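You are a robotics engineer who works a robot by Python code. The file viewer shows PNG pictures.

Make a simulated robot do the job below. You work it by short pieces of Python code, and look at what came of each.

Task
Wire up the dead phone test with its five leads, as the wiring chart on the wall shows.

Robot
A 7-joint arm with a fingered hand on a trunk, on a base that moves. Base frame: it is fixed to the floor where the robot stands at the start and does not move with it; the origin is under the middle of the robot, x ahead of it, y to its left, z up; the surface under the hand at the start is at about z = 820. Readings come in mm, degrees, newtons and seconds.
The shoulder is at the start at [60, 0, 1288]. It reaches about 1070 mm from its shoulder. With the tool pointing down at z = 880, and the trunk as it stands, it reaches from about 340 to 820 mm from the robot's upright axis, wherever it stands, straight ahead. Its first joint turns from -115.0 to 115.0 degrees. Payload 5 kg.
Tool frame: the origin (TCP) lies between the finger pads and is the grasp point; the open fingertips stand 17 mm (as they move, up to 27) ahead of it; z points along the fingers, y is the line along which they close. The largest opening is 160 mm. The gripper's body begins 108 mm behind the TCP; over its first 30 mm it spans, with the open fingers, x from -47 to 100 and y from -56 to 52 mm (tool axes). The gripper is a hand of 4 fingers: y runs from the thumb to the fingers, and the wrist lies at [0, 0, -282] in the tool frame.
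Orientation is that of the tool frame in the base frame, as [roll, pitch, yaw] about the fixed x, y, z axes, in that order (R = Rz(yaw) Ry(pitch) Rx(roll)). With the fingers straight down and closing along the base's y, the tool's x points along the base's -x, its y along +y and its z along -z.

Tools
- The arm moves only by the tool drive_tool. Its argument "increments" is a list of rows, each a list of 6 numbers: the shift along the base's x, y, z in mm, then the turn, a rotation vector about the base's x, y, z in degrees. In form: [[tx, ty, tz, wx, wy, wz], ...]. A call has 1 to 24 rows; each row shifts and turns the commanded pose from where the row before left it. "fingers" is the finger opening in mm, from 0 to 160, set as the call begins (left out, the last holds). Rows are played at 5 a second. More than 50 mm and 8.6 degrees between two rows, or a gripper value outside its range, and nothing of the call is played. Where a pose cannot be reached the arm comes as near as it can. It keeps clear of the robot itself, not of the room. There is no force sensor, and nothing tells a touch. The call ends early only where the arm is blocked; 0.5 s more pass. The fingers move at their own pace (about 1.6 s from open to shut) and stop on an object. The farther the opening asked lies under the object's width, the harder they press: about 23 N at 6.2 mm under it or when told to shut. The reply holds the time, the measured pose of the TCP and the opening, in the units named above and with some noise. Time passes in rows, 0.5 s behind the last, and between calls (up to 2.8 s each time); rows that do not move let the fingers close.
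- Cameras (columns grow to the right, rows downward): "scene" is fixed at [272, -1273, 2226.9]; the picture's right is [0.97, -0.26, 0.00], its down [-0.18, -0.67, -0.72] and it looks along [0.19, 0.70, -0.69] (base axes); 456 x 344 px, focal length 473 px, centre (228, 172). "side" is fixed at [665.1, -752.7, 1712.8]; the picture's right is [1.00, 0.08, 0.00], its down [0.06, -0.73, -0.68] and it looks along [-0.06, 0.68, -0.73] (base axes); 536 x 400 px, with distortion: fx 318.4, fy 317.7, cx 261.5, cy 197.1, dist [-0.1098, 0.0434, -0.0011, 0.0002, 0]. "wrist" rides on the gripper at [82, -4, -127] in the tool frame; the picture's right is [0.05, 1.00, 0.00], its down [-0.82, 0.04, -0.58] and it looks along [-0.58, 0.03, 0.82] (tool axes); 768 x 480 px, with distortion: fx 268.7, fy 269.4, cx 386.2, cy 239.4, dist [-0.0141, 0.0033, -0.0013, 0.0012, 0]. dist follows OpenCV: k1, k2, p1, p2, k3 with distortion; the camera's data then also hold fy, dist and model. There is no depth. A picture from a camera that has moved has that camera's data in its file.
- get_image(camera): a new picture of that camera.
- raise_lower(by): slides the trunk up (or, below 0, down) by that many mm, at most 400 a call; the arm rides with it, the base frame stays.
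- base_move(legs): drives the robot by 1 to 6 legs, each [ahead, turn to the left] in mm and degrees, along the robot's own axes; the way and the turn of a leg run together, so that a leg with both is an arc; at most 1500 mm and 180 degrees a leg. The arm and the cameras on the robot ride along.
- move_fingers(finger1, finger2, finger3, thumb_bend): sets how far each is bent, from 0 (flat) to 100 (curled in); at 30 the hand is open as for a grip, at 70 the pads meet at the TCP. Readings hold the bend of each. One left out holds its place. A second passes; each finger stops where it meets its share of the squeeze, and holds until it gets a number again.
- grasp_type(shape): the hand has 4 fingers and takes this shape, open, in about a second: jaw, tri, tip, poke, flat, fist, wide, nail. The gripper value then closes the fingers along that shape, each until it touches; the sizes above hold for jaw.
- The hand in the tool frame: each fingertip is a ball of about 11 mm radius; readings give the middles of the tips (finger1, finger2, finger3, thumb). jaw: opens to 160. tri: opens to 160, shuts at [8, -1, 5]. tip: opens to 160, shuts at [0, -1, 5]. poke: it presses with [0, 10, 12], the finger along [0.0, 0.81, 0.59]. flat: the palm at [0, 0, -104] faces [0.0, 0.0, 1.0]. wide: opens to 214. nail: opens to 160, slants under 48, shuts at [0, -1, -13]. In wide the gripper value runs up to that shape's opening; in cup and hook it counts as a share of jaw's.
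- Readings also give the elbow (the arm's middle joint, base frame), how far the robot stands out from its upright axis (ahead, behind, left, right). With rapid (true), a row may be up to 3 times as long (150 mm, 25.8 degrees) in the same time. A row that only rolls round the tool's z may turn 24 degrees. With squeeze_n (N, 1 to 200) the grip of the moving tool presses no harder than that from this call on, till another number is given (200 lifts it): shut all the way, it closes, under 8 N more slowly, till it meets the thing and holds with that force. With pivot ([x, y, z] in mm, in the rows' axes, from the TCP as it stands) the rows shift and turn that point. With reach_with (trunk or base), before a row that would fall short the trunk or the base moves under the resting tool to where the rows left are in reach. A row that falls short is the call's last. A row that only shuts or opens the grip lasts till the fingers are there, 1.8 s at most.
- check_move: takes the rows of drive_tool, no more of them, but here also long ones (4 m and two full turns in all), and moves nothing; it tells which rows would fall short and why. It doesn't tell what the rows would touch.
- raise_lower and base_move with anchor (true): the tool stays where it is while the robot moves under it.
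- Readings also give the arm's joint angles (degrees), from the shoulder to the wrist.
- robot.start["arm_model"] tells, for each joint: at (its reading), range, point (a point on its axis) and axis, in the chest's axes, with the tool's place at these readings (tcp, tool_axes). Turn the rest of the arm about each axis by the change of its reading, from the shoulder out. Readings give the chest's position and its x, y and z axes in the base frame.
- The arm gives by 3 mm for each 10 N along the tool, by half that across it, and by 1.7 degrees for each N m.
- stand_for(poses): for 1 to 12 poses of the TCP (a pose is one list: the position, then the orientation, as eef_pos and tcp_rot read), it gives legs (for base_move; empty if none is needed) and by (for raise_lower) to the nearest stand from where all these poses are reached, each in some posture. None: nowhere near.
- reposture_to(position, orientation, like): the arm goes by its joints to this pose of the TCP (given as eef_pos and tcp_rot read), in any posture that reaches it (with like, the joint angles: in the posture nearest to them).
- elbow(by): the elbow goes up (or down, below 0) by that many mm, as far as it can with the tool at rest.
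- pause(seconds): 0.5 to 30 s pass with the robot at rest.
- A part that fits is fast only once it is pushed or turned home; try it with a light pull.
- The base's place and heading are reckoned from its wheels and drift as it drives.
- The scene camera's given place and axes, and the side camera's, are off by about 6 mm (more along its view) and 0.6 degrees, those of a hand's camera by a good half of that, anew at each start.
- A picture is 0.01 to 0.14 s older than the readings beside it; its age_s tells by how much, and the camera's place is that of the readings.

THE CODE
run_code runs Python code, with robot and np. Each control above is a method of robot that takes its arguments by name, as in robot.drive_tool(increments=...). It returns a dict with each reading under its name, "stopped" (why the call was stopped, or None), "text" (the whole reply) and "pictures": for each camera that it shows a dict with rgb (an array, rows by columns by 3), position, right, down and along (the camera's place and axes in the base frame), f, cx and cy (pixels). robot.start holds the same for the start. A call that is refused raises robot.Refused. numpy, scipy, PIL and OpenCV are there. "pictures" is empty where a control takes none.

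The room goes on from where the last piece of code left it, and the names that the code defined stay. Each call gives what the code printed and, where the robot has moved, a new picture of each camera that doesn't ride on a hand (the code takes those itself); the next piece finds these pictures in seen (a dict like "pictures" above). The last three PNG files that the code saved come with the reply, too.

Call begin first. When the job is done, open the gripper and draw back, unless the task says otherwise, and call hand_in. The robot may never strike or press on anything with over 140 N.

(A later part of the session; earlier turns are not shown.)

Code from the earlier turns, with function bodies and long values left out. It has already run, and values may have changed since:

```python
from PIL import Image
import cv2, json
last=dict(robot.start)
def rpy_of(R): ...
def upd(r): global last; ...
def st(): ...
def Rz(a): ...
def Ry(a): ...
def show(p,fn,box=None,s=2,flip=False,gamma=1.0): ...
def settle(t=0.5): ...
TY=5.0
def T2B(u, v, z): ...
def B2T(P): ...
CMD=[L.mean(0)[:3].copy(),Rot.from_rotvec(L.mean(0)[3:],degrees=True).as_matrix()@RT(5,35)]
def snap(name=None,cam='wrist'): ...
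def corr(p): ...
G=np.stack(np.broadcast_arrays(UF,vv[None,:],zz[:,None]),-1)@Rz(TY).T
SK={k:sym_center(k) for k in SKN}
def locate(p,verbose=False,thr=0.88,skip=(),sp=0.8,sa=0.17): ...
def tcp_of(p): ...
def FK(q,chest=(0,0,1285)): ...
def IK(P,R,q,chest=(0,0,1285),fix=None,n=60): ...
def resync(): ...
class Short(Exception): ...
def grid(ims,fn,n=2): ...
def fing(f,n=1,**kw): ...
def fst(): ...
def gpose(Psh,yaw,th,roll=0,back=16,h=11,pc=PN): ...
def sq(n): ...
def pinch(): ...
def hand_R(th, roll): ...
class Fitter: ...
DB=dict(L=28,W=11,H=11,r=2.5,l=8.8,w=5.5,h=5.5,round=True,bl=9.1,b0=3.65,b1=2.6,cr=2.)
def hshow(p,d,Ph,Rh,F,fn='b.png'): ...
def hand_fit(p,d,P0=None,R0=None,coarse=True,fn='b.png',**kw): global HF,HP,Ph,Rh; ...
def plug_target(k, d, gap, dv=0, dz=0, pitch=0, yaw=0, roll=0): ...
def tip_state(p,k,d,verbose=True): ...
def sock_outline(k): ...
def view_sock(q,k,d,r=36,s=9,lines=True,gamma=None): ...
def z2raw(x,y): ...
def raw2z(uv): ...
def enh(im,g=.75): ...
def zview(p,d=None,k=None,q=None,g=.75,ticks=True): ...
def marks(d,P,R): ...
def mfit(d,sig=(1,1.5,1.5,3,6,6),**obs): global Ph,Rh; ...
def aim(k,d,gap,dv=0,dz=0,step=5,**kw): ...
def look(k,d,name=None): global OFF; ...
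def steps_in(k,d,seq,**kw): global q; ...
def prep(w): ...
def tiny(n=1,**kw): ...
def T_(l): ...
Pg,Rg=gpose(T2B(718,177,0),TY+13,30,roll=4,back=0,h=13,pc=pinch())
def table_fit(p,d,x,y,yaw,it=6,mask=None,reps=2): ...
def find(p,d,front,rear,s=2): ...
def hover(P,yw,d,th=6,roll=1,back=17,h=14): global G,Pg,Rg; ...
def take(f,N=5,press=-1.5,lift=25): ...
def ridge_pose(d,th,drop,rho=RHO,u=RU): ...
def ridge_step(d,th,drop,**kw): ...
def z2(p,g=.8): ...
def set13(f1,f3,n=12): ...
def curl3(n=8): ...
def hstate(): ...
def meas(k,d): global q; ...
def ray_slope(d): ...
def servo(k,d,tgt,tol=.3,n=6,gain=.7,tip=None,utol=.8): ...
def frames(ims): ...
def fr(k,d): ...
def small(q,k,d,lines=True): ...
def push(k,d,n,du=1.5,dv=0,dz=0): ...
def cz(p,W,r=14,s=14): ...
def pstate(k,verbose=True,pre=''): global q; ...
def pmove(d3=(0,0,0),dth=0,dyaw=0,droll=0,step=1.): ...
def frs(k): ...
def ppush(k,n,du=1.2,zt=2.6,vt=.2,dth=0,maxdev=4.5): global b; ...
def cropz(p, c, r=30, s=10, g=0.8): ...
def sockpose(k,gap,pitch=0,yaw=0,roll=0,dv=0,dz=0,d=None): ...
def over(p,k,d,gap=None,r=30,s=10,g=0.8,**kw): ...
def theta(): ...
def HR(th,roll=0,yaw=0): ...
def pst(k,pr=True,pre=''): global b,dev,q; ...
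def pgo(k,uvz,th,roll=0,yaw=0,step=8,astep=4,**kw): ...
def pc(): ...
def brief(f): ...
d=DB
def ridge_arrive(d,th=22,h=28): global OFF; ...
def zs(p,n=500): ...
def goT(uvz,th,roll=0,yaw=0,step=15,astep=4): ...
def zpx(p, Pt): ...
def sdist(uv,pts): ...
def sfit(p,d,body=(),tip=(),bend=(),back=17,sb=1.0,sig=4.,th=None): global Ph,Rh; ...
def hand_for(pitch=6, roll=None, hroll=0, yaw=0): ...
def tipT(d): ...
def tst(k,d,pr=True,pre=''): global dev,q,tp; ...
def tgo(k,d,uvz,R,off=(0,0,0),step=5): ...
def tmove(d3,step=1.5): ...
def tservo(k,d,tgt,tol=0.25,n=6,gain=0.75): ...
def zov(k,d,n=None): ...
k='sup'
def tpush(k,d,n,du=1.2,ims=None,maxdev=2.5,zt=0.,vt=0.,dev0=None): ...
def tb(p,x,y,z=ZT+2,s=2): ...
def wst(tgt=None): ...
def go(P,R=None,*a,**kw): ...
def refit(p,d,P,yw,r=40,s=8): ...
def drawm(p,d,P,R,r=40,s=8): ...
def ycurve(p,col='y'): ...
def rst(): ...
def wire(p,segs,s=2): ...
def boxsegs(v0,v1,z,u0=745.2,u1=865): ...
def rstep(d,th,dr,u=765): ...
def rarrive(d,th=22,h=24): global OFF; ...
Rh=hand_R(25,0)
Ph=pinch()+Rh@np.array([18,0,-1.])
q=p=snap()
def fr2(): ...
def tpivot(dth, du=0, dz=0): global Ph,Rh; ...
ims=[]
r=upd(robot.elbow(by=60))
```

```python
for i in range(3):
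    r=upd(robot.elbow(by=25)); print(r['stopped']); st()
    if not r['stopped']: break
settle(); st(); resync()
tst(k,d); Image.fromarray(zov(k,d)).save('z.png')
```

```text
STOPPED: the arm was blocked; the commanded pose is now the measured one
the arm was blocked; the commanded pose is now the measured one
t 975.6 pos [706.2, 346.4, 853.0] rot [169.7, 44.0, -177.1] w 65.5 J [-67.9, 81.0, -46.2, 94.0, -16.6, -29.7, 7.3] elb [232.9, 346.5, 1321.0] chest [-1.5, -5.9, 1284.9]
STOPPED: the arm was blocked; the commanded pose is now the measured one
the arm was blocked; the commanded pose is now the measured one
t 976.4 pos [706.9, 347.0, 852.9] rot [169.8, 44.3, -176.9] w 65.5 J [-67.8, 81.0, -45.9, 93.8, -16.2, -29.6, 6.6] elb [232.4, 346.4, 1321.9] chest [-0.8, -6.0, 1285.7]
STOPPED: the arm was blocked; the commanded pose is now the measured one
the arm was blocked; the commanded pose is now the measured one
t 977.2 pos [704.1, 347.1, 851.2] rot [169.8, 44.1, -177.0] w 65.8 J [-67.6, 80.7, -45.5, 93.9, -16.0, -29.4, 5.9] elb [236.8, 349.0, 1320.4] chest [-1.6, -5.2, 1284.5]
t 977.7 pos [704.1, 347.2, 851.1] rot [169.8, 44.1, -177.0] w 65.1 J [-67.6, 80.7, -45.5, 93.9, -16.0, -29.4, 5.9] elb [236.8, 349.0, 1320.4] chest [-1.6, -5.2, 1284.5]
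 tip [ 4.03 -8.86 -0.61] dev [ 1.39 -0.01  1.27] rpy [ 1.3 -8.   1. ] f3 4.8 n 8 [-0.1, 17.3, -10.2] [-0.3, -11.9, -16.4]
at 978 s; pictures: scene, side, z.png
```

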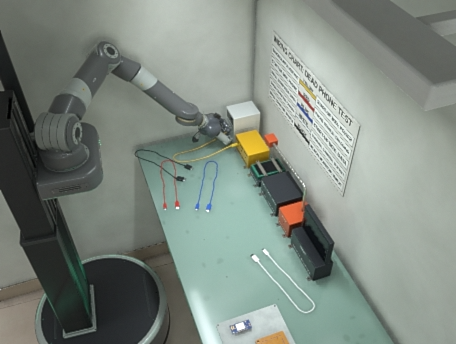

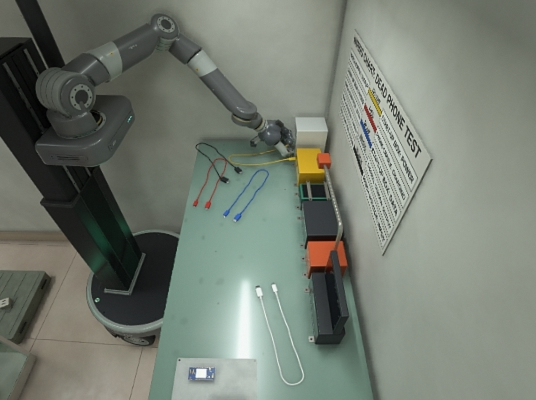

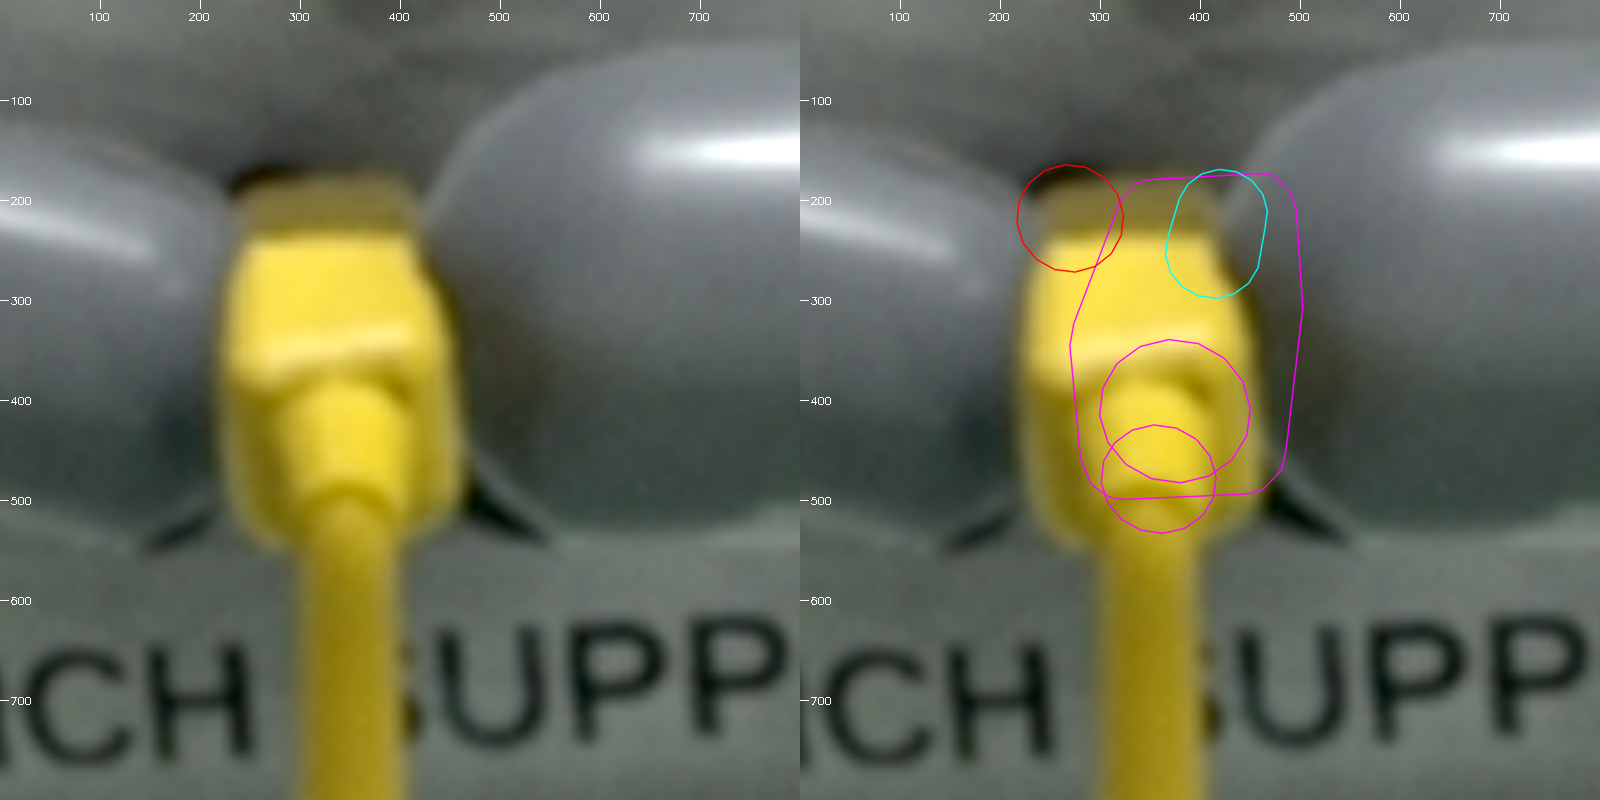

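```python
J0=np.array(last['joint angles']); PCH=pinch()
Rt=HR(36,8); Pt=T2B(703,284,884)-Rt@PCH
for j3 in (-25,-10,0):
    J1=IK(Pt,Rt,J0+[15,-10,j3-J0[2],0,0,0,0],fix=2,chest=(0,0,1286)); print(j3,J1)
J1=IK(Pt,Rt,J0+[15,-10,-22-J0[2],0,0,0,0],fix=2,chest=(0,0,1286))
for t in np.linspace(0,1,7):
    r=FK(J0+(J1-J0)*t,chest=(0,0,1286)); P,R=r[0],r[1]
    print(round(t,2),np.array(B2T(P+R@PCH)).round(1),np.array(B2T(P+R@np.array([30,58,6.5]))).round(1),np.array(B2T(P+R@np.array([-30,-4.6,-38.6]))).round(1))
```

```text
-25 [-52.32  64.21 -25.    96.22 -16.89 -13.64 -20.37]
-10 [-40.67  60.93 -10.    96.23  26.02 -13.92 -73.92]
0 [-32.76  60.33   0.    96.23  44.69 -18.12 -97.36]
0.0 [723.8 290.2 860.7] [710.8 347.5 832.4] [728.5 277.6 898.3]
0.17 [721.6 282.4 859.3] [709.6 340.  831.1] [726.7 269.6 896.8]
0.33 [718.5 277.4 859.6] [707.2 335.2 831.7] [724.2 264.6 897.1]
0.5 [714.9 275.3 862. ] [703.8 333.3 834.4] [721.2 262.3 899.3]
0.67 [711.  275.8 866.7] [699.7 334.  839.6] [718.2 262.7 903.8]
0.83 [706.9 278.8 874. ] [695.1 337.2 847.4] [715.1 265.5 910.8]
1.0 [703. 284. 884.] [690.2 342.5 858.1] [712.2 270.5 920.5]
at 978 s; pictures: none, as the robot has not moved
```

```python
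Pt=T2B(698,286,895)-Rt@PCH
J1=IK(Pt,Rt,J0+[15,-10,-20-J0[2],0,0,0,0],fix=2,chest=(0,0,1286)); print(J1)
r=upd(robot.reposture_to(position=list(map(float,Pt)),orientation=list(map(float,rpy_of(Rt))),like=list(map(float,J1)))); print(r['stopped'])
settle(); st(); resync(); fst()
p=q=snap(); Image.fromarray(np.hstack([zview(p),zview(p,d)])).save('z.png')
```

```text
[-49.01  61.09 -20.    97.69  -1.6  -12.31 -40.15]
STOPPED: the arm was blocked; the commanded pose is now the measured one
the arm was blocked; the commanded pose is now the measured one
t 979.1 pos [704.3, 347.3, 851.0] rot [170.0, 43.9, -176.8] w 65.2 J [-67.2, 80.2, -45.1, 94.2, -16.2, -29.2, 5.2] elb [232.9, 344.6, 1319.9] chest [-1.1, -5.3, 1284.3]
  z [704.3, 347.3, 851.0] w 65.2 [46.0, 72.0, 99.0, 62.0] [[29.7, 58.5, 7.2], [-0.1, 17.3, -10.2], [-29.8, -25.1, -50.9], [-0.2, -12.5, -16.9]]
at 979 s; pictures: scene, side, z.png
```

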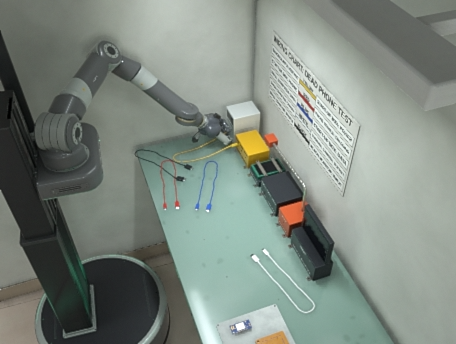

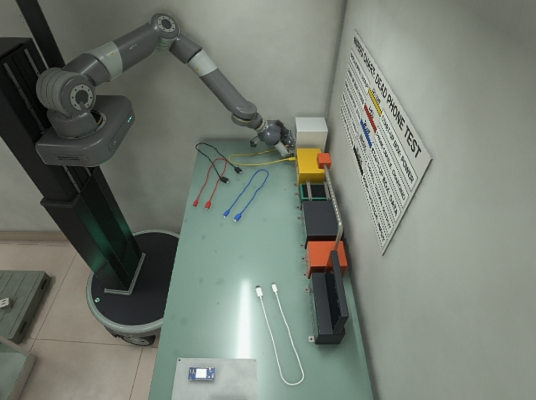

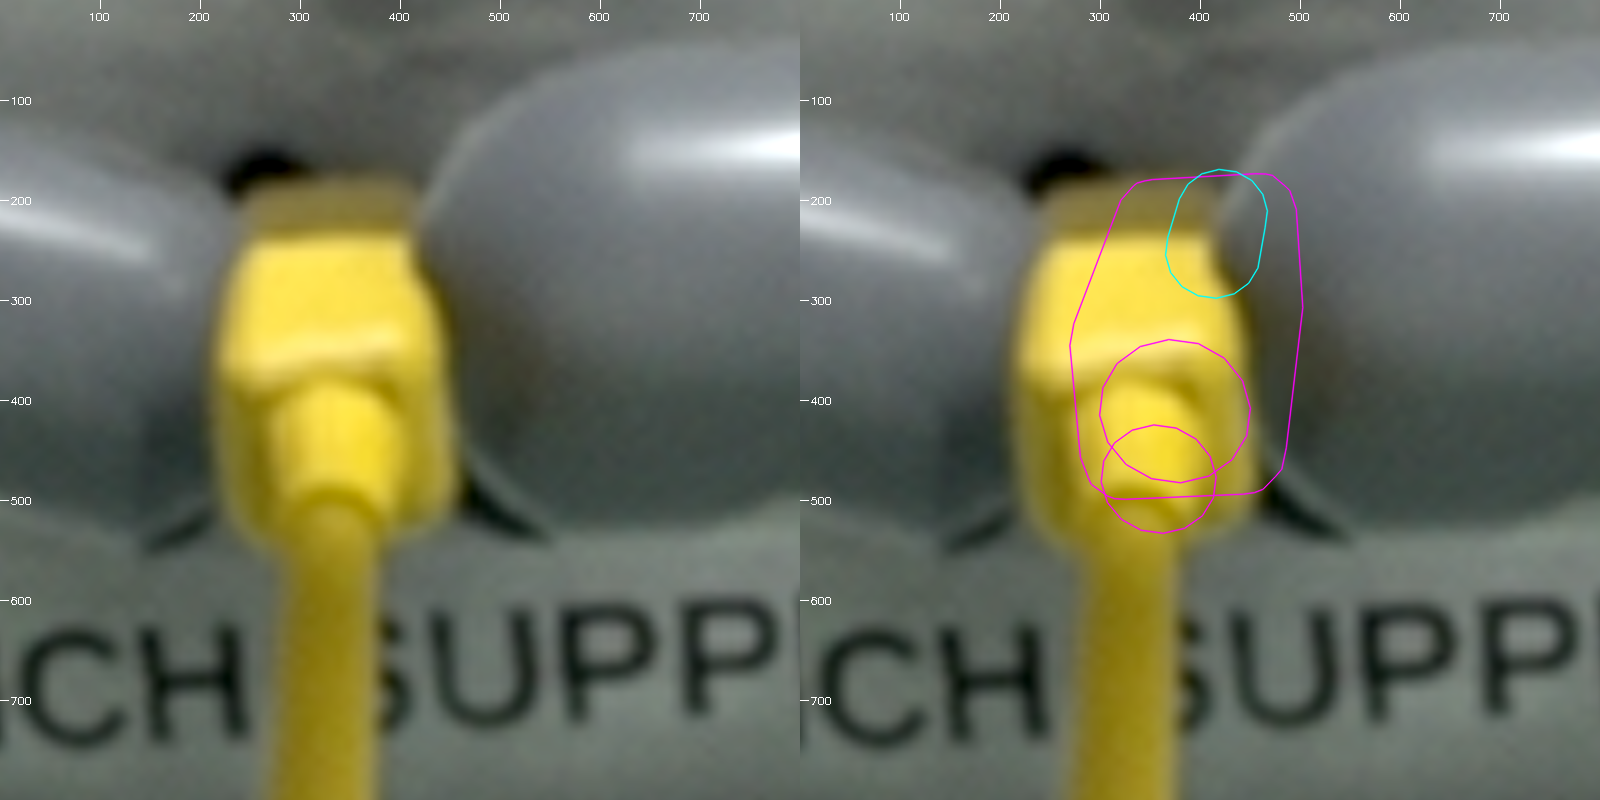

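```python
dv=T2B(-10,-22,12)
r=upd(robot.drive_tool(increments=[[float(dv[0]),float(dv[1]),float(dv[2]),0,0,0]])); print(r['stopped'])
settle(); st(); resync(); fst(); print(last['chest axes'],last['robot x, y, heading'],last['stands out'])
ps=snap('s','scene'); show(ps,'s.png',(40,0,300,220),4)
```

```text
STOPPED: stopped in row 1: the arm was blocked; the commanded pose is now the measured one
stopped in row 1: the arm was blocked; the commanded pose is now the measured one
t 980.3 pos [704.8, 344.1, 853.2] rot [170.0, 43.9, -177.0] w 64.8 J [-67.4, 80.0, -45.3, 94.7, -15.6, -29.5, 5.0] elb [233.9, 346.0, 1324.9] chest [-1.2, -4.0, 1282.7]
  z [704.8, 344.1, 853.2] w 64.8 [46.0, 72.0, 99.0, 62.0] [[30.3, 57.6, 5.7], [-0.1, 17.3, -10.2], [-29.8, -25.1, -50.9], [0.1, -11.5, -16.2]]
[[1.0, -0.0004, 0.0], [0.0004, 1.0, 0.004], [0.0, -0.004, 1.0]] [-1.1, 4.1, 0.0] [722.0, 302.0, 422.0, 345.0]
at 980 s; pictures: scene, side, s.png
```

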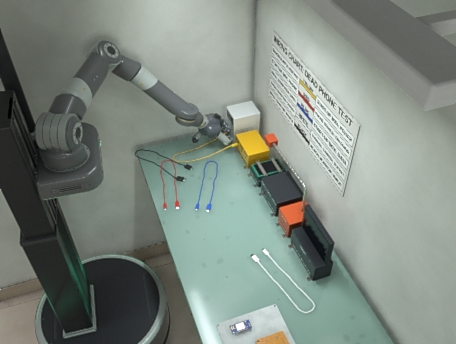

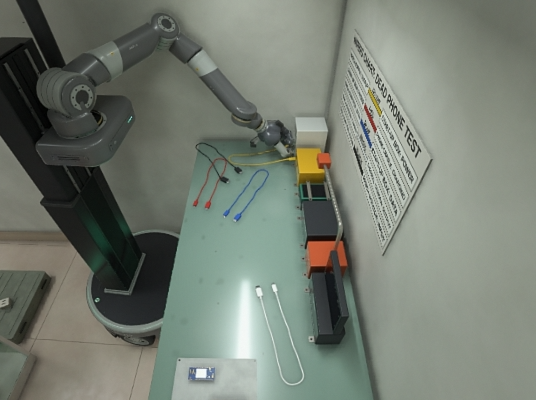

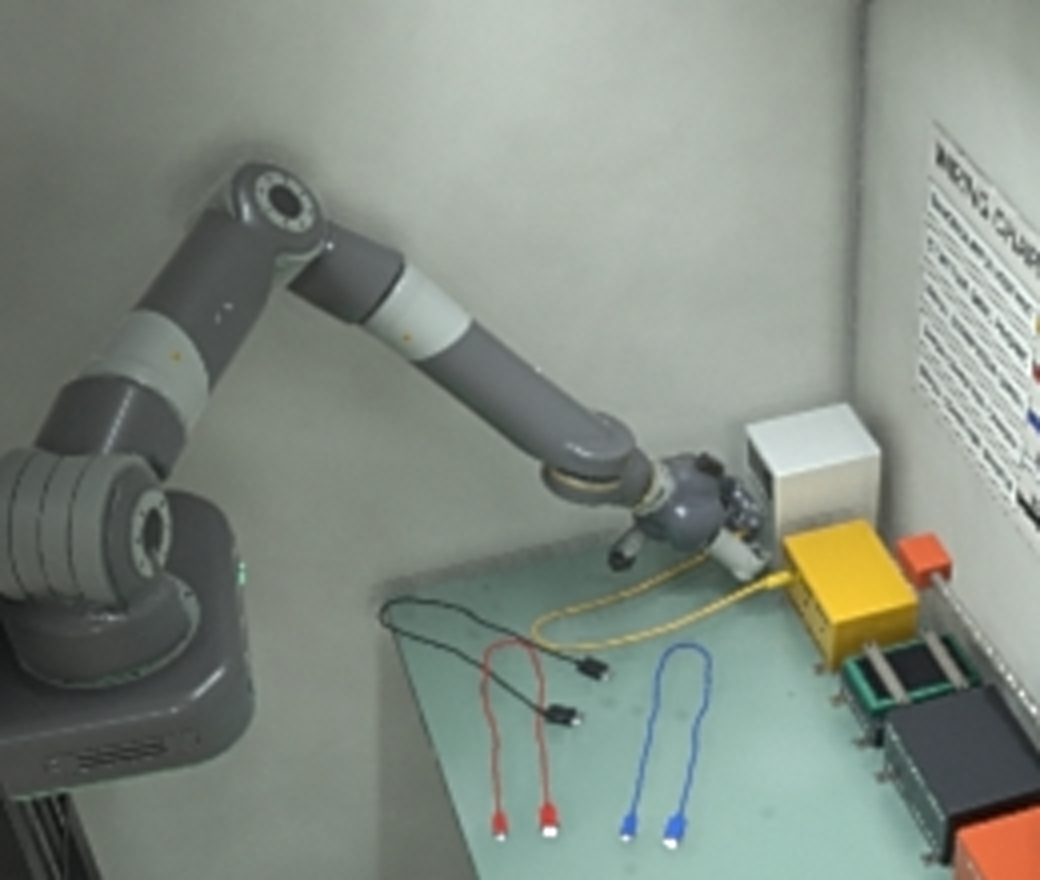

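```python
for i in range(8):
    c0=last['chest position'][1]
    r=upd(robot.reposture_to(position=list(map(float,Pt)),orientation=list(map(float,rpy_of(Rt))),like=list(map(float,J1)))); st()
    if not r['stopped']: break
    if last['chest position'][1]<c0-1.5: print('worse'); break
settle(); st(); resync(); fst()
p=q=snap(); Image.fromarray(np.hstack([zview(p),zview(p,d)])).save('z.png')
```

```text
STOPPED: the arm was blocked; the commanded pose is now the measured one
t 981.2 pos [702.7, 343.5, 852.7] rot [170.1, 43.9, -177.1] w 65.1 J [-66.9, 79.7, -44.7, 94.8, -15.8, -29.3, 4.5] elb [238.3, 343.4, 1322.2] chest [-0.9, -3.1, 1283.6]
t 983.0 pos [678.2, 343.5, 884.1] rot [170.3, 35.4, 179.1] w 66.2 J [-49.8, 60.9, -21.0, 97.7, -5.0, -11.6, -36.6] elb [300.0, 262.4, 1439.2] chest [0.7, -0.3, 1282.2]
t 983.6 pos [678.0, 344.0, 884.2] rot [170.2, 35.4, 179.0] w 65.7 J [-49.7, 60.8, -20.9, 97.7, -5.1, -11.6, -36.5] elb [300.0, 262.4, 1439.2] chest [0.5, 0.1, 1282.2]
  z [678.0, 344.0, 884.2] w 65.7 [46.0, 72.0, 99.0, 62.0] [[30.4, 58.8, 6.0], [-0.1, 17.3, -10.2], [-29.8, -25.1, -50.9], [-0.9, -11.9, -16.0]]
at 984 s; pictures: scene, side, z.png
```

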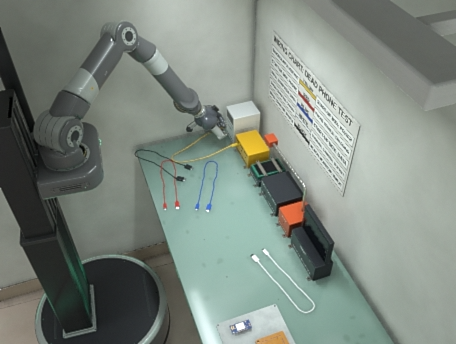

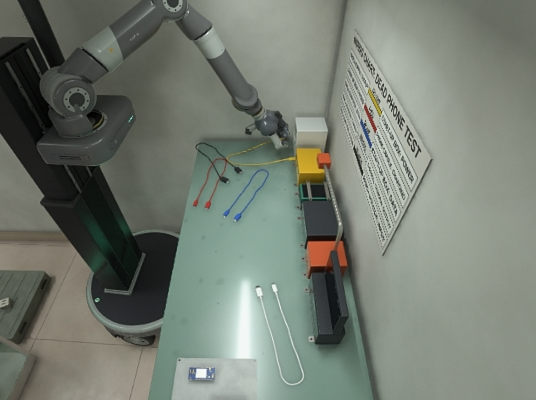

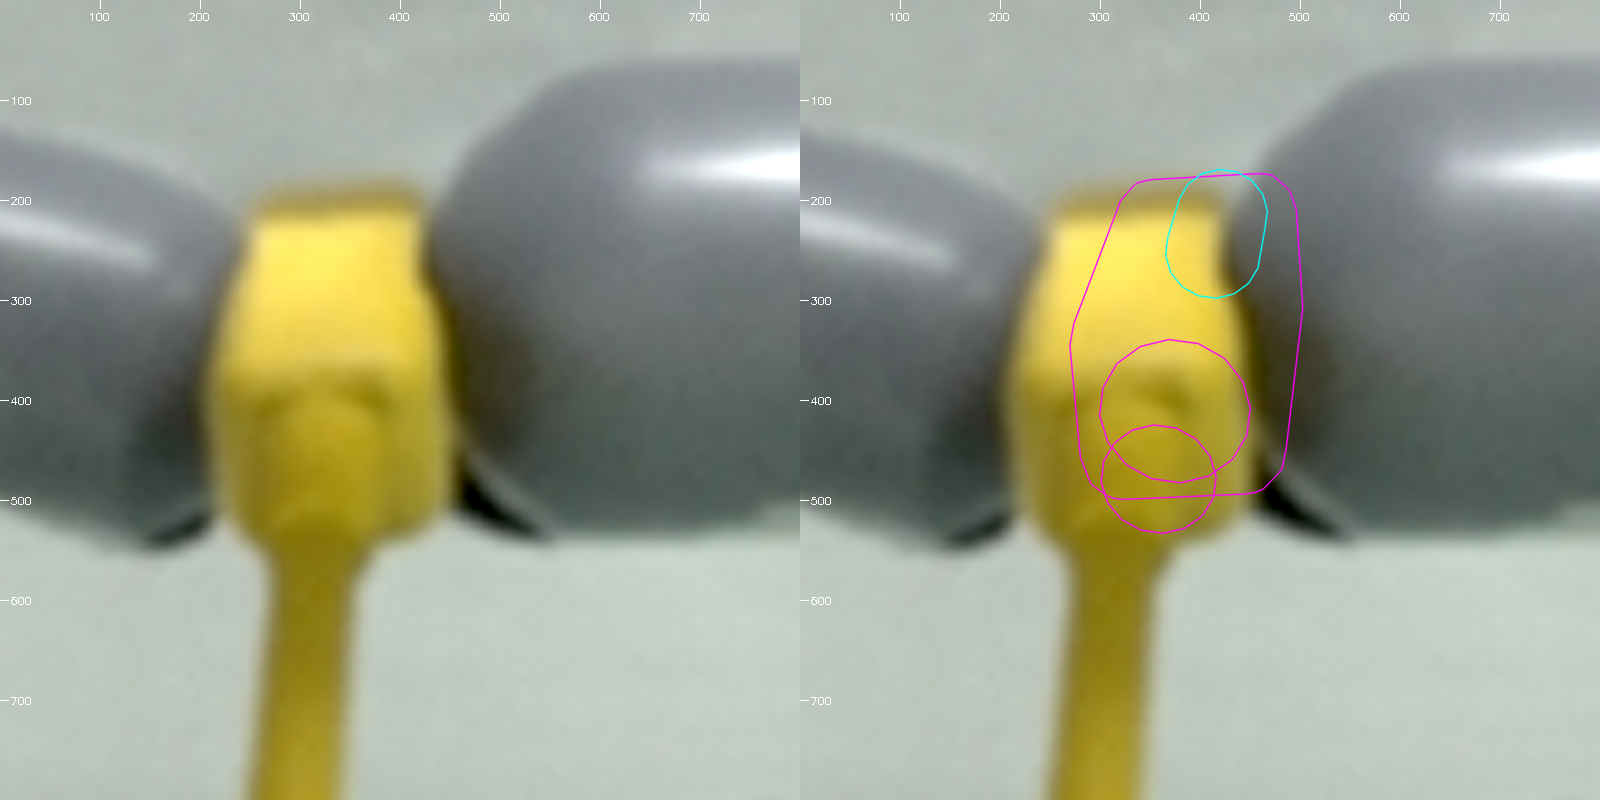

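```python
_go1=go
def elbv(): return B2T(np.array(last['elbow']))[1]
def go(P,R=None,*a,**kw):
    if elbv()>262:
        print('elbow v %.0f -> raising'%elbv()); upd(robot.elbow(by=40)); print('now %.0f'%elbv())
        if elbv()>275: raise Short('elbow near wall')
    r=_go1(P,R,*a,**kw)
    if elbv()>285: raise Short('elbow near wall after move %.0f'%elbv())
    return r
PCH=pinch()
goT((650,225,890),33,roll=8,step=15); goT((650,225,872),33,roll=8,step=10); settle(); st()
ims=[zs(snap(),400)]
for n in (12,15,18):
    sq(n); settle(1.0); fst(); ims.append(zs(snap(),400))
grid(ims,'a.png',4)
```

```text
t 986.9 pos [635.3, 278.9, 859.3] rot [170.2, 32.9, 179.9] w 65.9 J [-44.2, 58.7, -17.8, 108.6, -4.6, -21.8, -37.6] elb [318.4, 235.2, 1452.8] chest [1.2, 0.2, 1282.9]
  z [635.3, 278.9, 859.4] w 65.4 [46.0, 72.0, 99.0, 62.0] [[30.4, 58.8, 6.0], [-0.1, 17.3, -10.2], [-29.8, -25.1, -50.9], [0.1, -12.3, -16.1]]
  z [635.3, 278.9, 859.4] w 65.4 [46.0, 72.0, 99.0, 62.0] [[30.4, 58.8, 6.0], [-0.1, 17.3, -10.2], [-29.8, -25.1, -50.9], [-0.1, -11.9, -16.1]]
  z [635.3, 279.0, 859.4] w 65.8 [46.0, 72.0, 99.0, 62.0] [[30.4, 58.8, 6.0], [-0.1, 17.3, -10.2], [-29.8, -25.1, -50.9], [0.5, -12.5, -16.6]]
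at 991 s; pictures: scene, side, a.png
```

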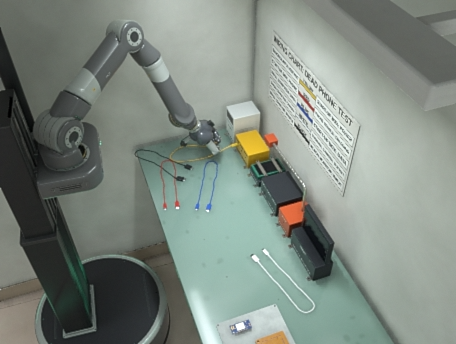

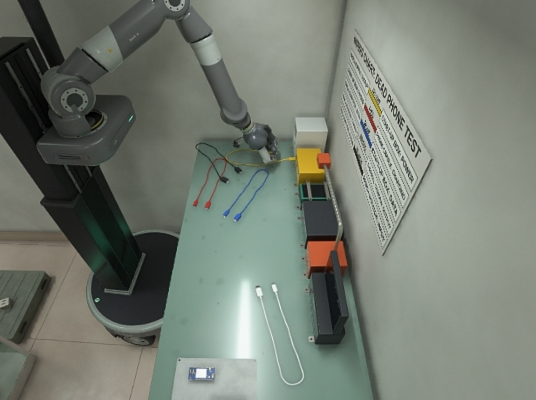

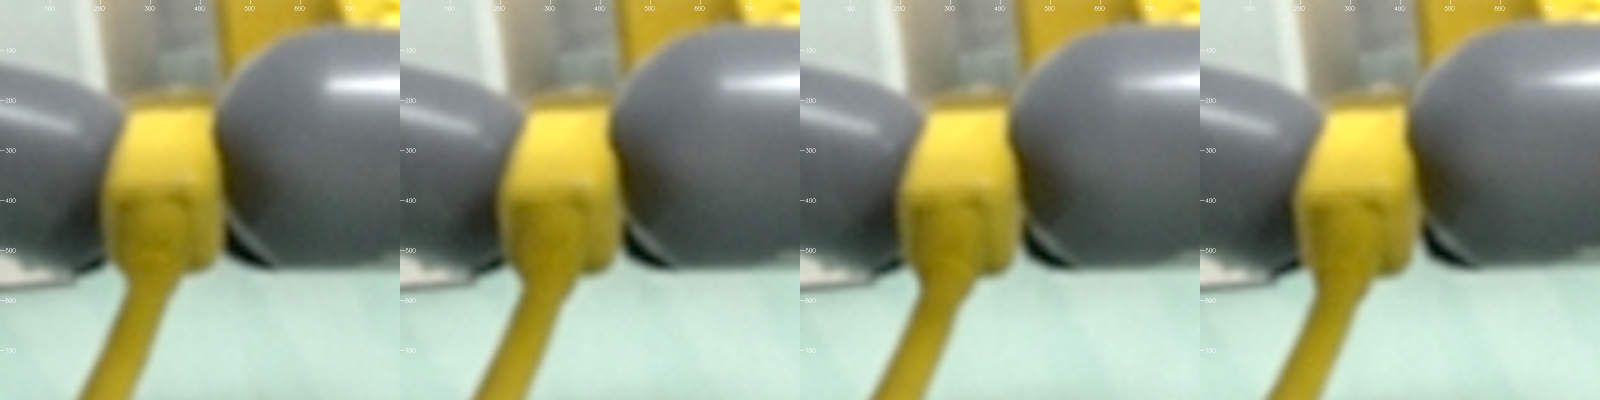

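```python
for i in range(10):
    upd(robot.move_fingers(finger1=0))
    if last['bend'][0]<=6: break
fst()
goT((662,232,865),15,roll=3,step=8); goT((662,232,846),8,roll=3,step=5); settle(); rst()
a=snap()
upd(robot.move_fingers(finger2=68,thumb_bend=57)); fst()
goT((662,232,856),8,roll=3,step=10)
upd(robot.move_fingers(finger2=60,thumb_bend=52)); fst()
goT((662,228,905),8,step=15)
sq(200); upd(robot.grasp_type(shape='nail')); fing(19,n=2); settle(); st()
p=corr(snap()); show(p,'w.png',None,2,True)
```

```text
z [635.3, 279.0, 859.3] w 126.5 [0.0, 72.0, 99.0, 84.0] [[29.7, 125.3, -16.1], [-0.1, 17.3, -10.2], [-29.8, -25.1, -50.9], [0.5, -12.5, -16.6]]
at [662.9 232.1 845.2] dev [ 0.85  0.13 -0.77]
  z [641.2, 286.6, 834.8] w 143.2 [0.0, 74.0, 99.0, 56.0] [[29.7, 125.3, -16.1], [-0.3, 7.7, -7.1], [-29.8, -25.1, -50.9], [0.4, -28.0, -3.2]]
  z [641.2, 287.1, 841.6] w 162.9 [0.0, 61.0, 99.0, 53.0] [[29.7, 125.3, -16.1], [-0.7, 28.8, 6.2], [-29.8, -25.1, -50.9], [0.2, -48.3, 3.6]]
t 1009.3 pos [643.0, 281.5, 890.1] rot [179.8, 8.4, -174.9] w 18.7 J [-21.3, 56.8, 8.1, 87.5, -28.5, 34.1, -61.8] elb [376.9, 128.4, 1460.7] chest [1.3, 0.4, 1282.9]
at 1009 s; pictures: scene, side, w.png
```

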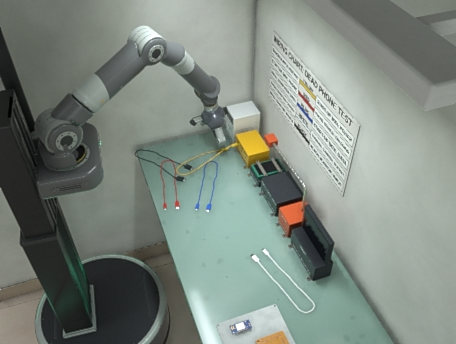

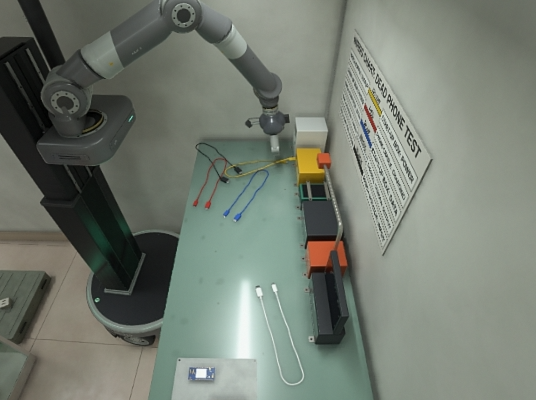

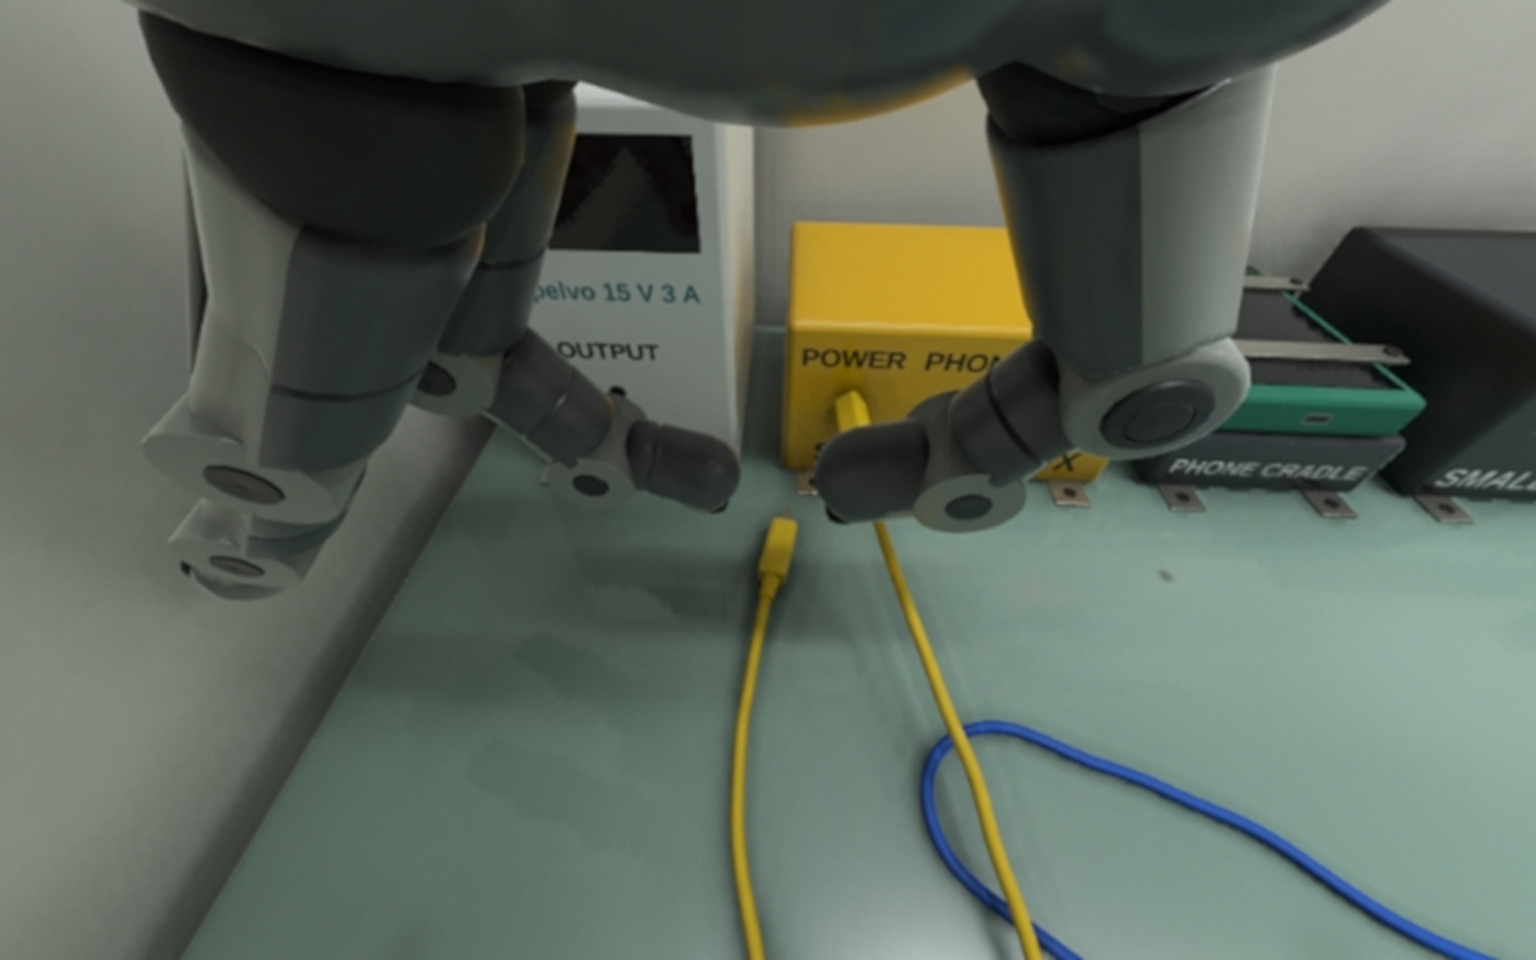

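```python
p=locate(p); print(p['nloc'])
Pp_,yw=find(p,DB,(785,520),(772,570)); print(B2T(Pp_),yw-TY)
def clear(Pp_,yw,back,th=6):
    P,R=gpose(Pp_,yw,th,1,back)[:2]
    for n,x in dict(f3=[-30,125,-15],f3dip=[-30,105,-32],f3pip=[-30,80,-55],f1=[30,125,-15],ip=[0,-50,-16],mcp=[0,-70,-56]).items():
        print(n,np.array(B2T(P+R@np.array(x,float))).round(0),end='; ')
    print()
clear(Pp_,yw,20.5)
```

```text
12
plug [688.64 280.68 826.  ] yaw -5.1 e 3.8
[710.48 219.59 826.  ] -10.131316156699405
f3 [742. 342. 840.]; f3dip [736. 323. 857.]; f3pip [729. 298. 879.]; f1 [683. 353. 834.]; ip [681. 175. 835.]; mcp [674. 156. 875.];
at 1009 s; pictures: none, as the robot has not moved
```

```python
def hover2(P,yw,d,back=20.5,dyaw=0,th=6,roll=1,h=14,pic=True):
    global Pg,Rg,G,p
    def gp(P,yw):
        c=P-Rz(yw)[:,0]*back
        return gpose(c+Rz(yw+dyaw)[:,0]*back,yw+dyaw,th,roll,back,pc=pinch())[:2]
    Pg,Rg=gp(P,yw)
    go(Pg+[0,0,h+20],Rg,step=25); go(Pg+[0,0,h],Rg,step=8); settle()
    p=corr(snap()); P2,yw2,e=table_fit(p,d,P[0],P[1],yw)
    off=tcp_of(p)[0]-CMD[0]
    print('seen',np.array(B2T(P2)).round(1),round(yw2-TY,1),'e',round(e,1),'shift',(P2-P).round(1),'off',off.round(1)); st()
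    assert np.linalg.norm(P2-P)<6 and abs(yw2-yw)<8
    Pg,Rg=gp(P2,yw2); Pg=Pg-np.array([off[0],off[1],0]); G=dict(P=P2,yaw=yw2+dyaw,back=back)
    if pic:
        Image.fromarray(drawm(p,d,P2,Rz(yw2),r=40,s=7)).save('b.png'); show(p,'w.png',None,1.2,True)
brief(hover)
hover2(Pp_,yw,DB,back=20.5,dyaw=8)
```

```text
gpose | P, yw | th, roll | back | 11.5 | pinch | CALL 0 | ('roll', 'back', 'h', 'pc') | CALL_KW 7 | UNPACK_SEQUENCE 2 | =>G Pg | =>G Rg | go | Pg | BUILD_LIST 0 | (0, 0, 70) | LIST_EXTEND 1 | + | Rg | CALL 2 | POP_TOP | go | Pg | 0 | 0 | h | BUILD_LIST 3 | + | Rg | 14 | ('step',) | CALL_KW 3 | POP_TOP | settle | CALL 0 | POP_TOP | corr | snap | CALL 0 | CALL 1 | => p | table_fit | p, d | P | 0 | BINARY_SUBSCR | P | 1 | BINARY_SUBSCR | yw | CALL 5 | UNPACK_SEQUENCE 3 | =>_=> P2, yw2 | => e | tcp_of | p | CALL 1 | UNPACK_SEQUENCE 2 | =>_=> Pt, Rt | Rz | yw2 | UNARY_NEGATIVE | CALL 1 | P2, Pt | - | Rt | pinch | CALL 0 | @ | - | @ | => rel | print | 'seen' | P2 | round | yw2 | 1 | CALL 2 | round | e | 1 | CALL 2 | 'rel pinch' | rel | 'tcp-cmd' | Pt | CMD | 0 | BINARY_SUBSCR | - | CALL 8 | POP_TOP | st | CALL 0 | POP_TOP | drawfit | p, d | P2 | Rz | yw2 | CALL 1 | 45 | 7 | 0.7 | ('gamma',) | CALL_KW 7 | => im | gpose | P2, yw2 | th, roll | back | 11.5 | pinch | CALL 0 | ('roll', 'back', 'h', 'pc') | CALL_KW 7 | UNPACK_SEQUENCE 2 | => Pg2 | => Rg2 | Pt | CMD | 0 | BINARY_SUBSCR | - | => off | 0 | off | 2 | STORE_SUBSCR | Pg2 | off | - | Rg2 | SWAP 2 | =>G Pg | =>G Rg | dict | P2, yw2 | d, th | roll, back | ('P', 'yw', 'd', 'th', 'roll', 'back') | CALL_KW 6 | =>G G | Image | . fromarray|self | im | CALL 1 | . save|self | 'b.png' | CALL 1 | POP_TOP | show | p | 'a.png' | True | 0.8 | ('flip', 'gamma') | CALL_KW 4 | POP_TOP | RETURN_CONST None
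seen [709.5 219.8 826. ] -10.3 e 4.9 shift [-1.   0.1  0. ] off [ 0.9 -0.1  0.5]
t 1011.7 pos [671.4, 284.1, 834.4] rot [178.9, 6.4, -177.0] w 19.0 J [-19.4, 66.9, 9.4, 75.9, -28.1, 37.5, -64.9] elb [408.5, 129.4, 1400.3] chest [1.0, 0.4, 1282.9]
at 1012 s; pictures: scene, side, b.png, w.png
```

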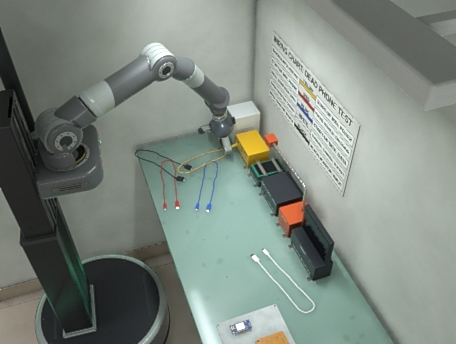

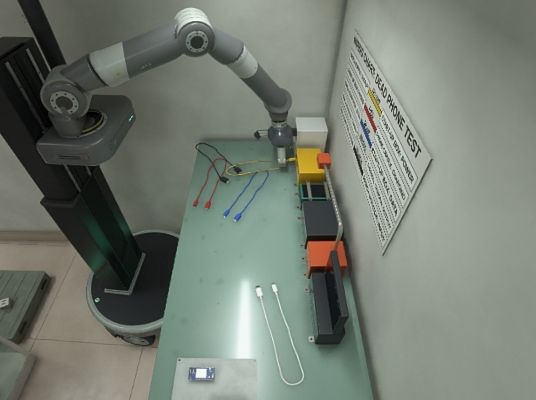

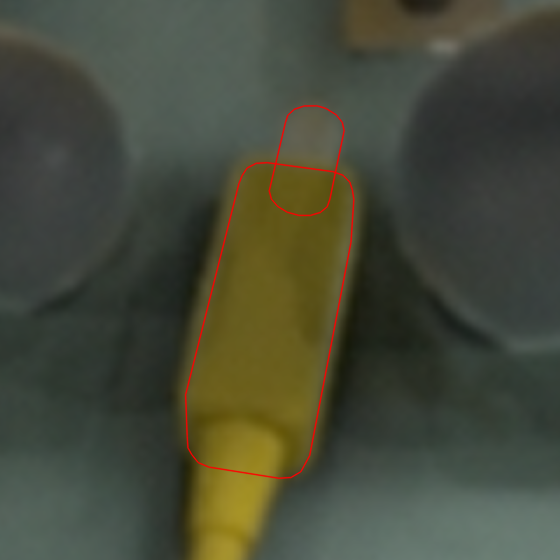

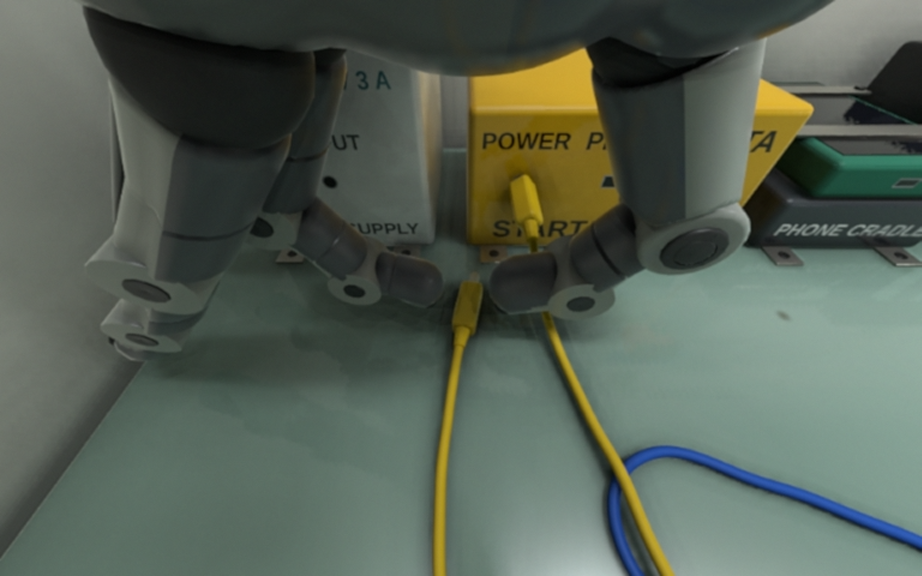

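```python
take(3,press=-1.0); st()
```

```text
z [669.4, 283.7, 819.1] w 18.9 [2.0, 71.0, 2.0, 56.0] [[30.6, 123.1, -13.2], [-0.1, 19.6, -12.0], [-30.6, 124.7, -15.2], [-0.5, -21.9, -13.5]]
  z [668.5, 286.4, 820.3] w 7.4 [7.0, 73.0, 9.0, 59.0] [[29.5, 117.8, -7.5], [-0.5, 13.0, -12.2], [-30.4, 116.1, -7.9], [-0.3, -16.6, -13.9]]
  z [668.1, 282.9, 826.2] w 6.9 [12.0, 73.0, 22.0, 59.0] [[30.0, 111.1, -3.6], [-0.5, 13.0, -12.2], [-30.1, 100.0, 2.0], [-0.3, -16.6, -13.9]]
  z [665.7, 283.0, 841.7] w 6.7 [12.0, 73.0, 23.0, 59.0] [[30.3, 110.9, -3.8], [-0.5, 13.0, -12.2], [-30.1, 100.0, 2.0], [-0.3, -17.9, -14.5]]
t 1018.8 pos [665.7, 283.0, 841.7] rot [178.5, 6.2, -177.2] w 6.7 J [-19.2, 65.6, 9.8, 77.4, -27.9, 37.4, -64.7] elb [406.3, 127.4, 1405.8] chest [1.3, 0.5, 1282.9]
at 1019 s; pictures: scene, side, a.png
```

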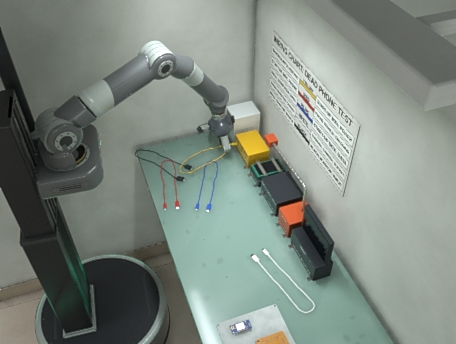

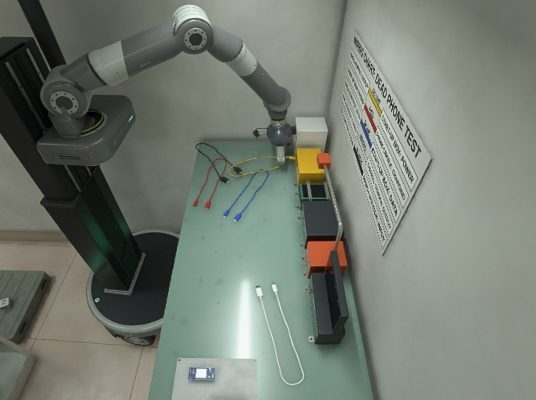

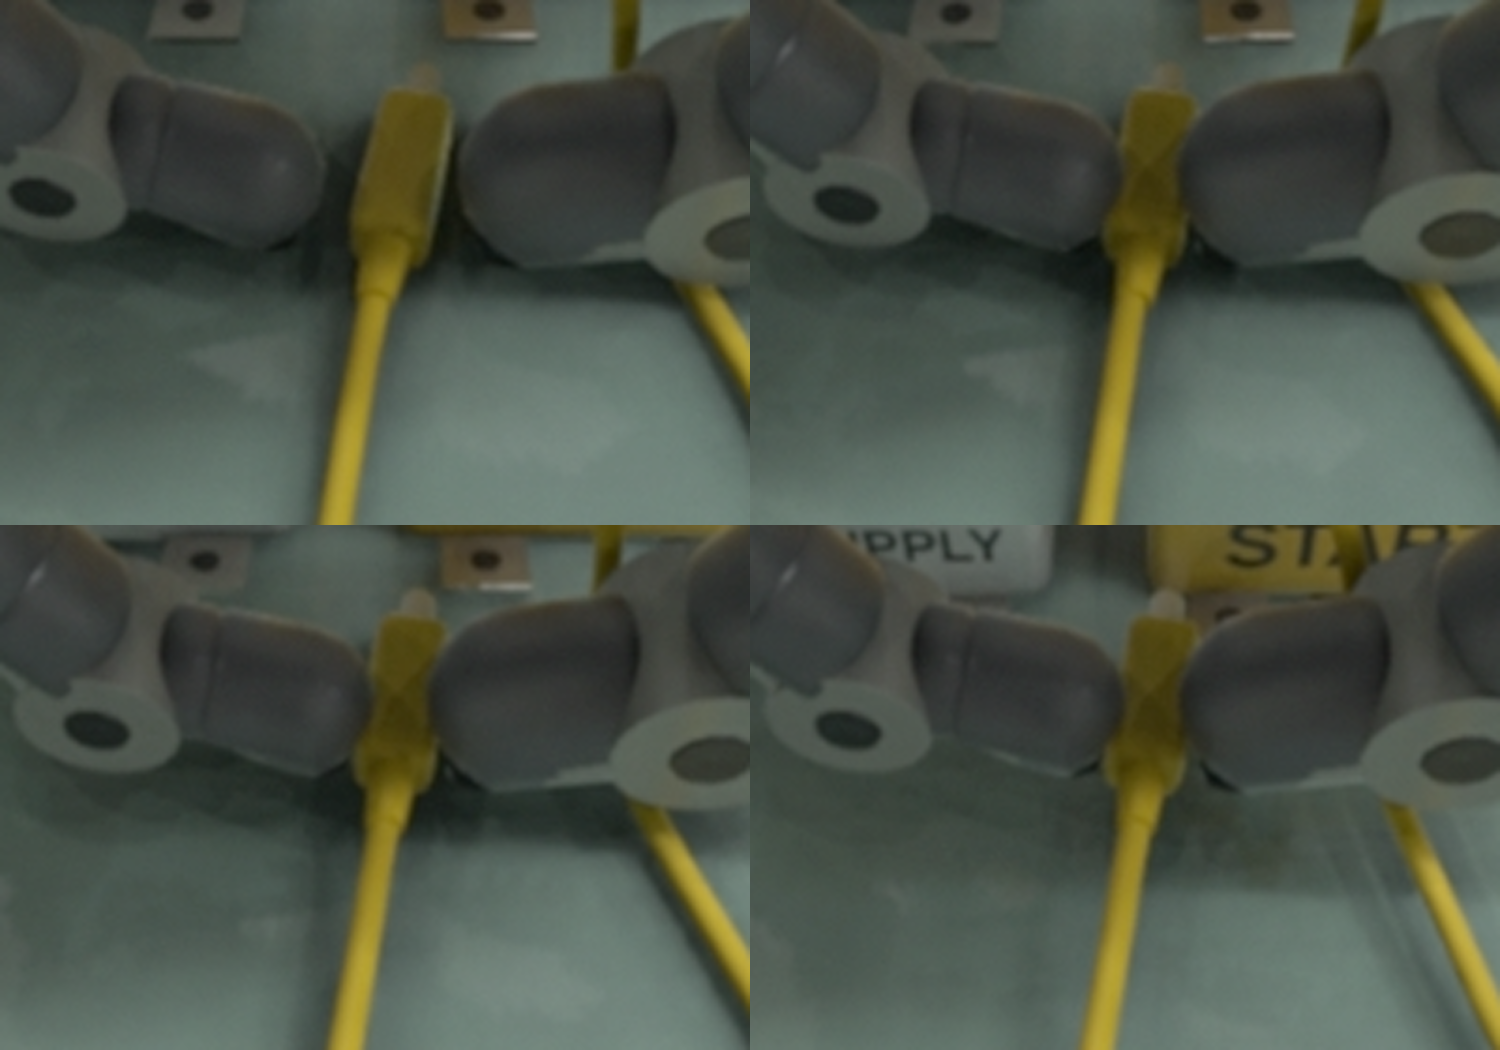

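```python
def to_ridge(d,back,yawin=0):
    global Rh,Ph,PCH
    Rh=hand_R(6,1)@Rz(yawin); Ph=pinch()+Rh@np.array([back,0,-(11.3-d['H']/2)]); PCH=pinch()
RHO=35; CP=np.array([-20.,0,0])
to_ridge(d,20.5,-4); Ph[1]=pinch()[1]+0.9-1.4
goT((665,215,900),10,step=20)
goT((670,215,1005),22,roll=20,step=25)
goT((715,228,1005),22,roll=35,step=20); st()
qq=rarrive(d); ims=[zs(qq,400)]
for th,dr in ((22,10),(22,5),(24,2.0)):
    p=rstep(d,th,dr); ims.append(zs(p,400))
for n in (9,13):
    fing(0,squeeze_n=n); settle(); fst(); ims.append(zs(snap(),400))
grid(ims,'a.png',3); st()
```

```text
t 1022.9 pos [698.0, 298.1, 994.8] rot [142.9, 18.3, 172.1] w 6.6 J [18.4, 58.7, 44.4, 99.1, -23.1, 8.5, -69.7] elb [392.6, -83.8, 1460.7] chest [1.2, 0.5, 1282.9]
OFF [0.54 1.35 0.01] 18
th 22 drop 10 actual [-0.34 -0.71 10.91] n 16 6.6 [-0.5, 13.0, -12.2] [-0.1, -16.8, -14.1]
th 22 drop 5 actual [-0.47 -0.98  7.41] n 16 7.0 [-0.5, 13.0, -12.2] [-0.1, -16.8, -14.1]
th 24 drop 2.0 actual [ 0.04 -1.65  5.81] n 16 7.5 [-0.5, 13.0, -12.2] [-0.1, -16.8, -14.1]
  z [746.5, 308.4, 967.2] w 7.2 [20.0, 74.0, 27.0, 59.0] [[29.5, 102.3, 1.2], [0.2, 12.2, -12.0], [-29.7, 94.7, 4.8], [-0.1, -17.5, -14.2]]
  z [746.5, 308.4, 967.2] w 6.9 [25.0, 74.0, 27.0, 59.0] [[30.1, 98.0, 4.4], [0.2, 12.2, -12.0], [-30.8, 94.3, 5.0], [0.0, -16.2, -15.0]]
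t 1032.5 pos [746.5, 308.4, 967.2] rot [142.3, 19.9, 170.8] w 6.9 J [14.7, 65.2, 42.9, 89.0, -24.8, 9.9, -70.9] elb [416.8, -67.0, 1418.6] chest [-0.8, -0.1, 1283.7]
at 1032 s; pictures: scene, side, a.png
```

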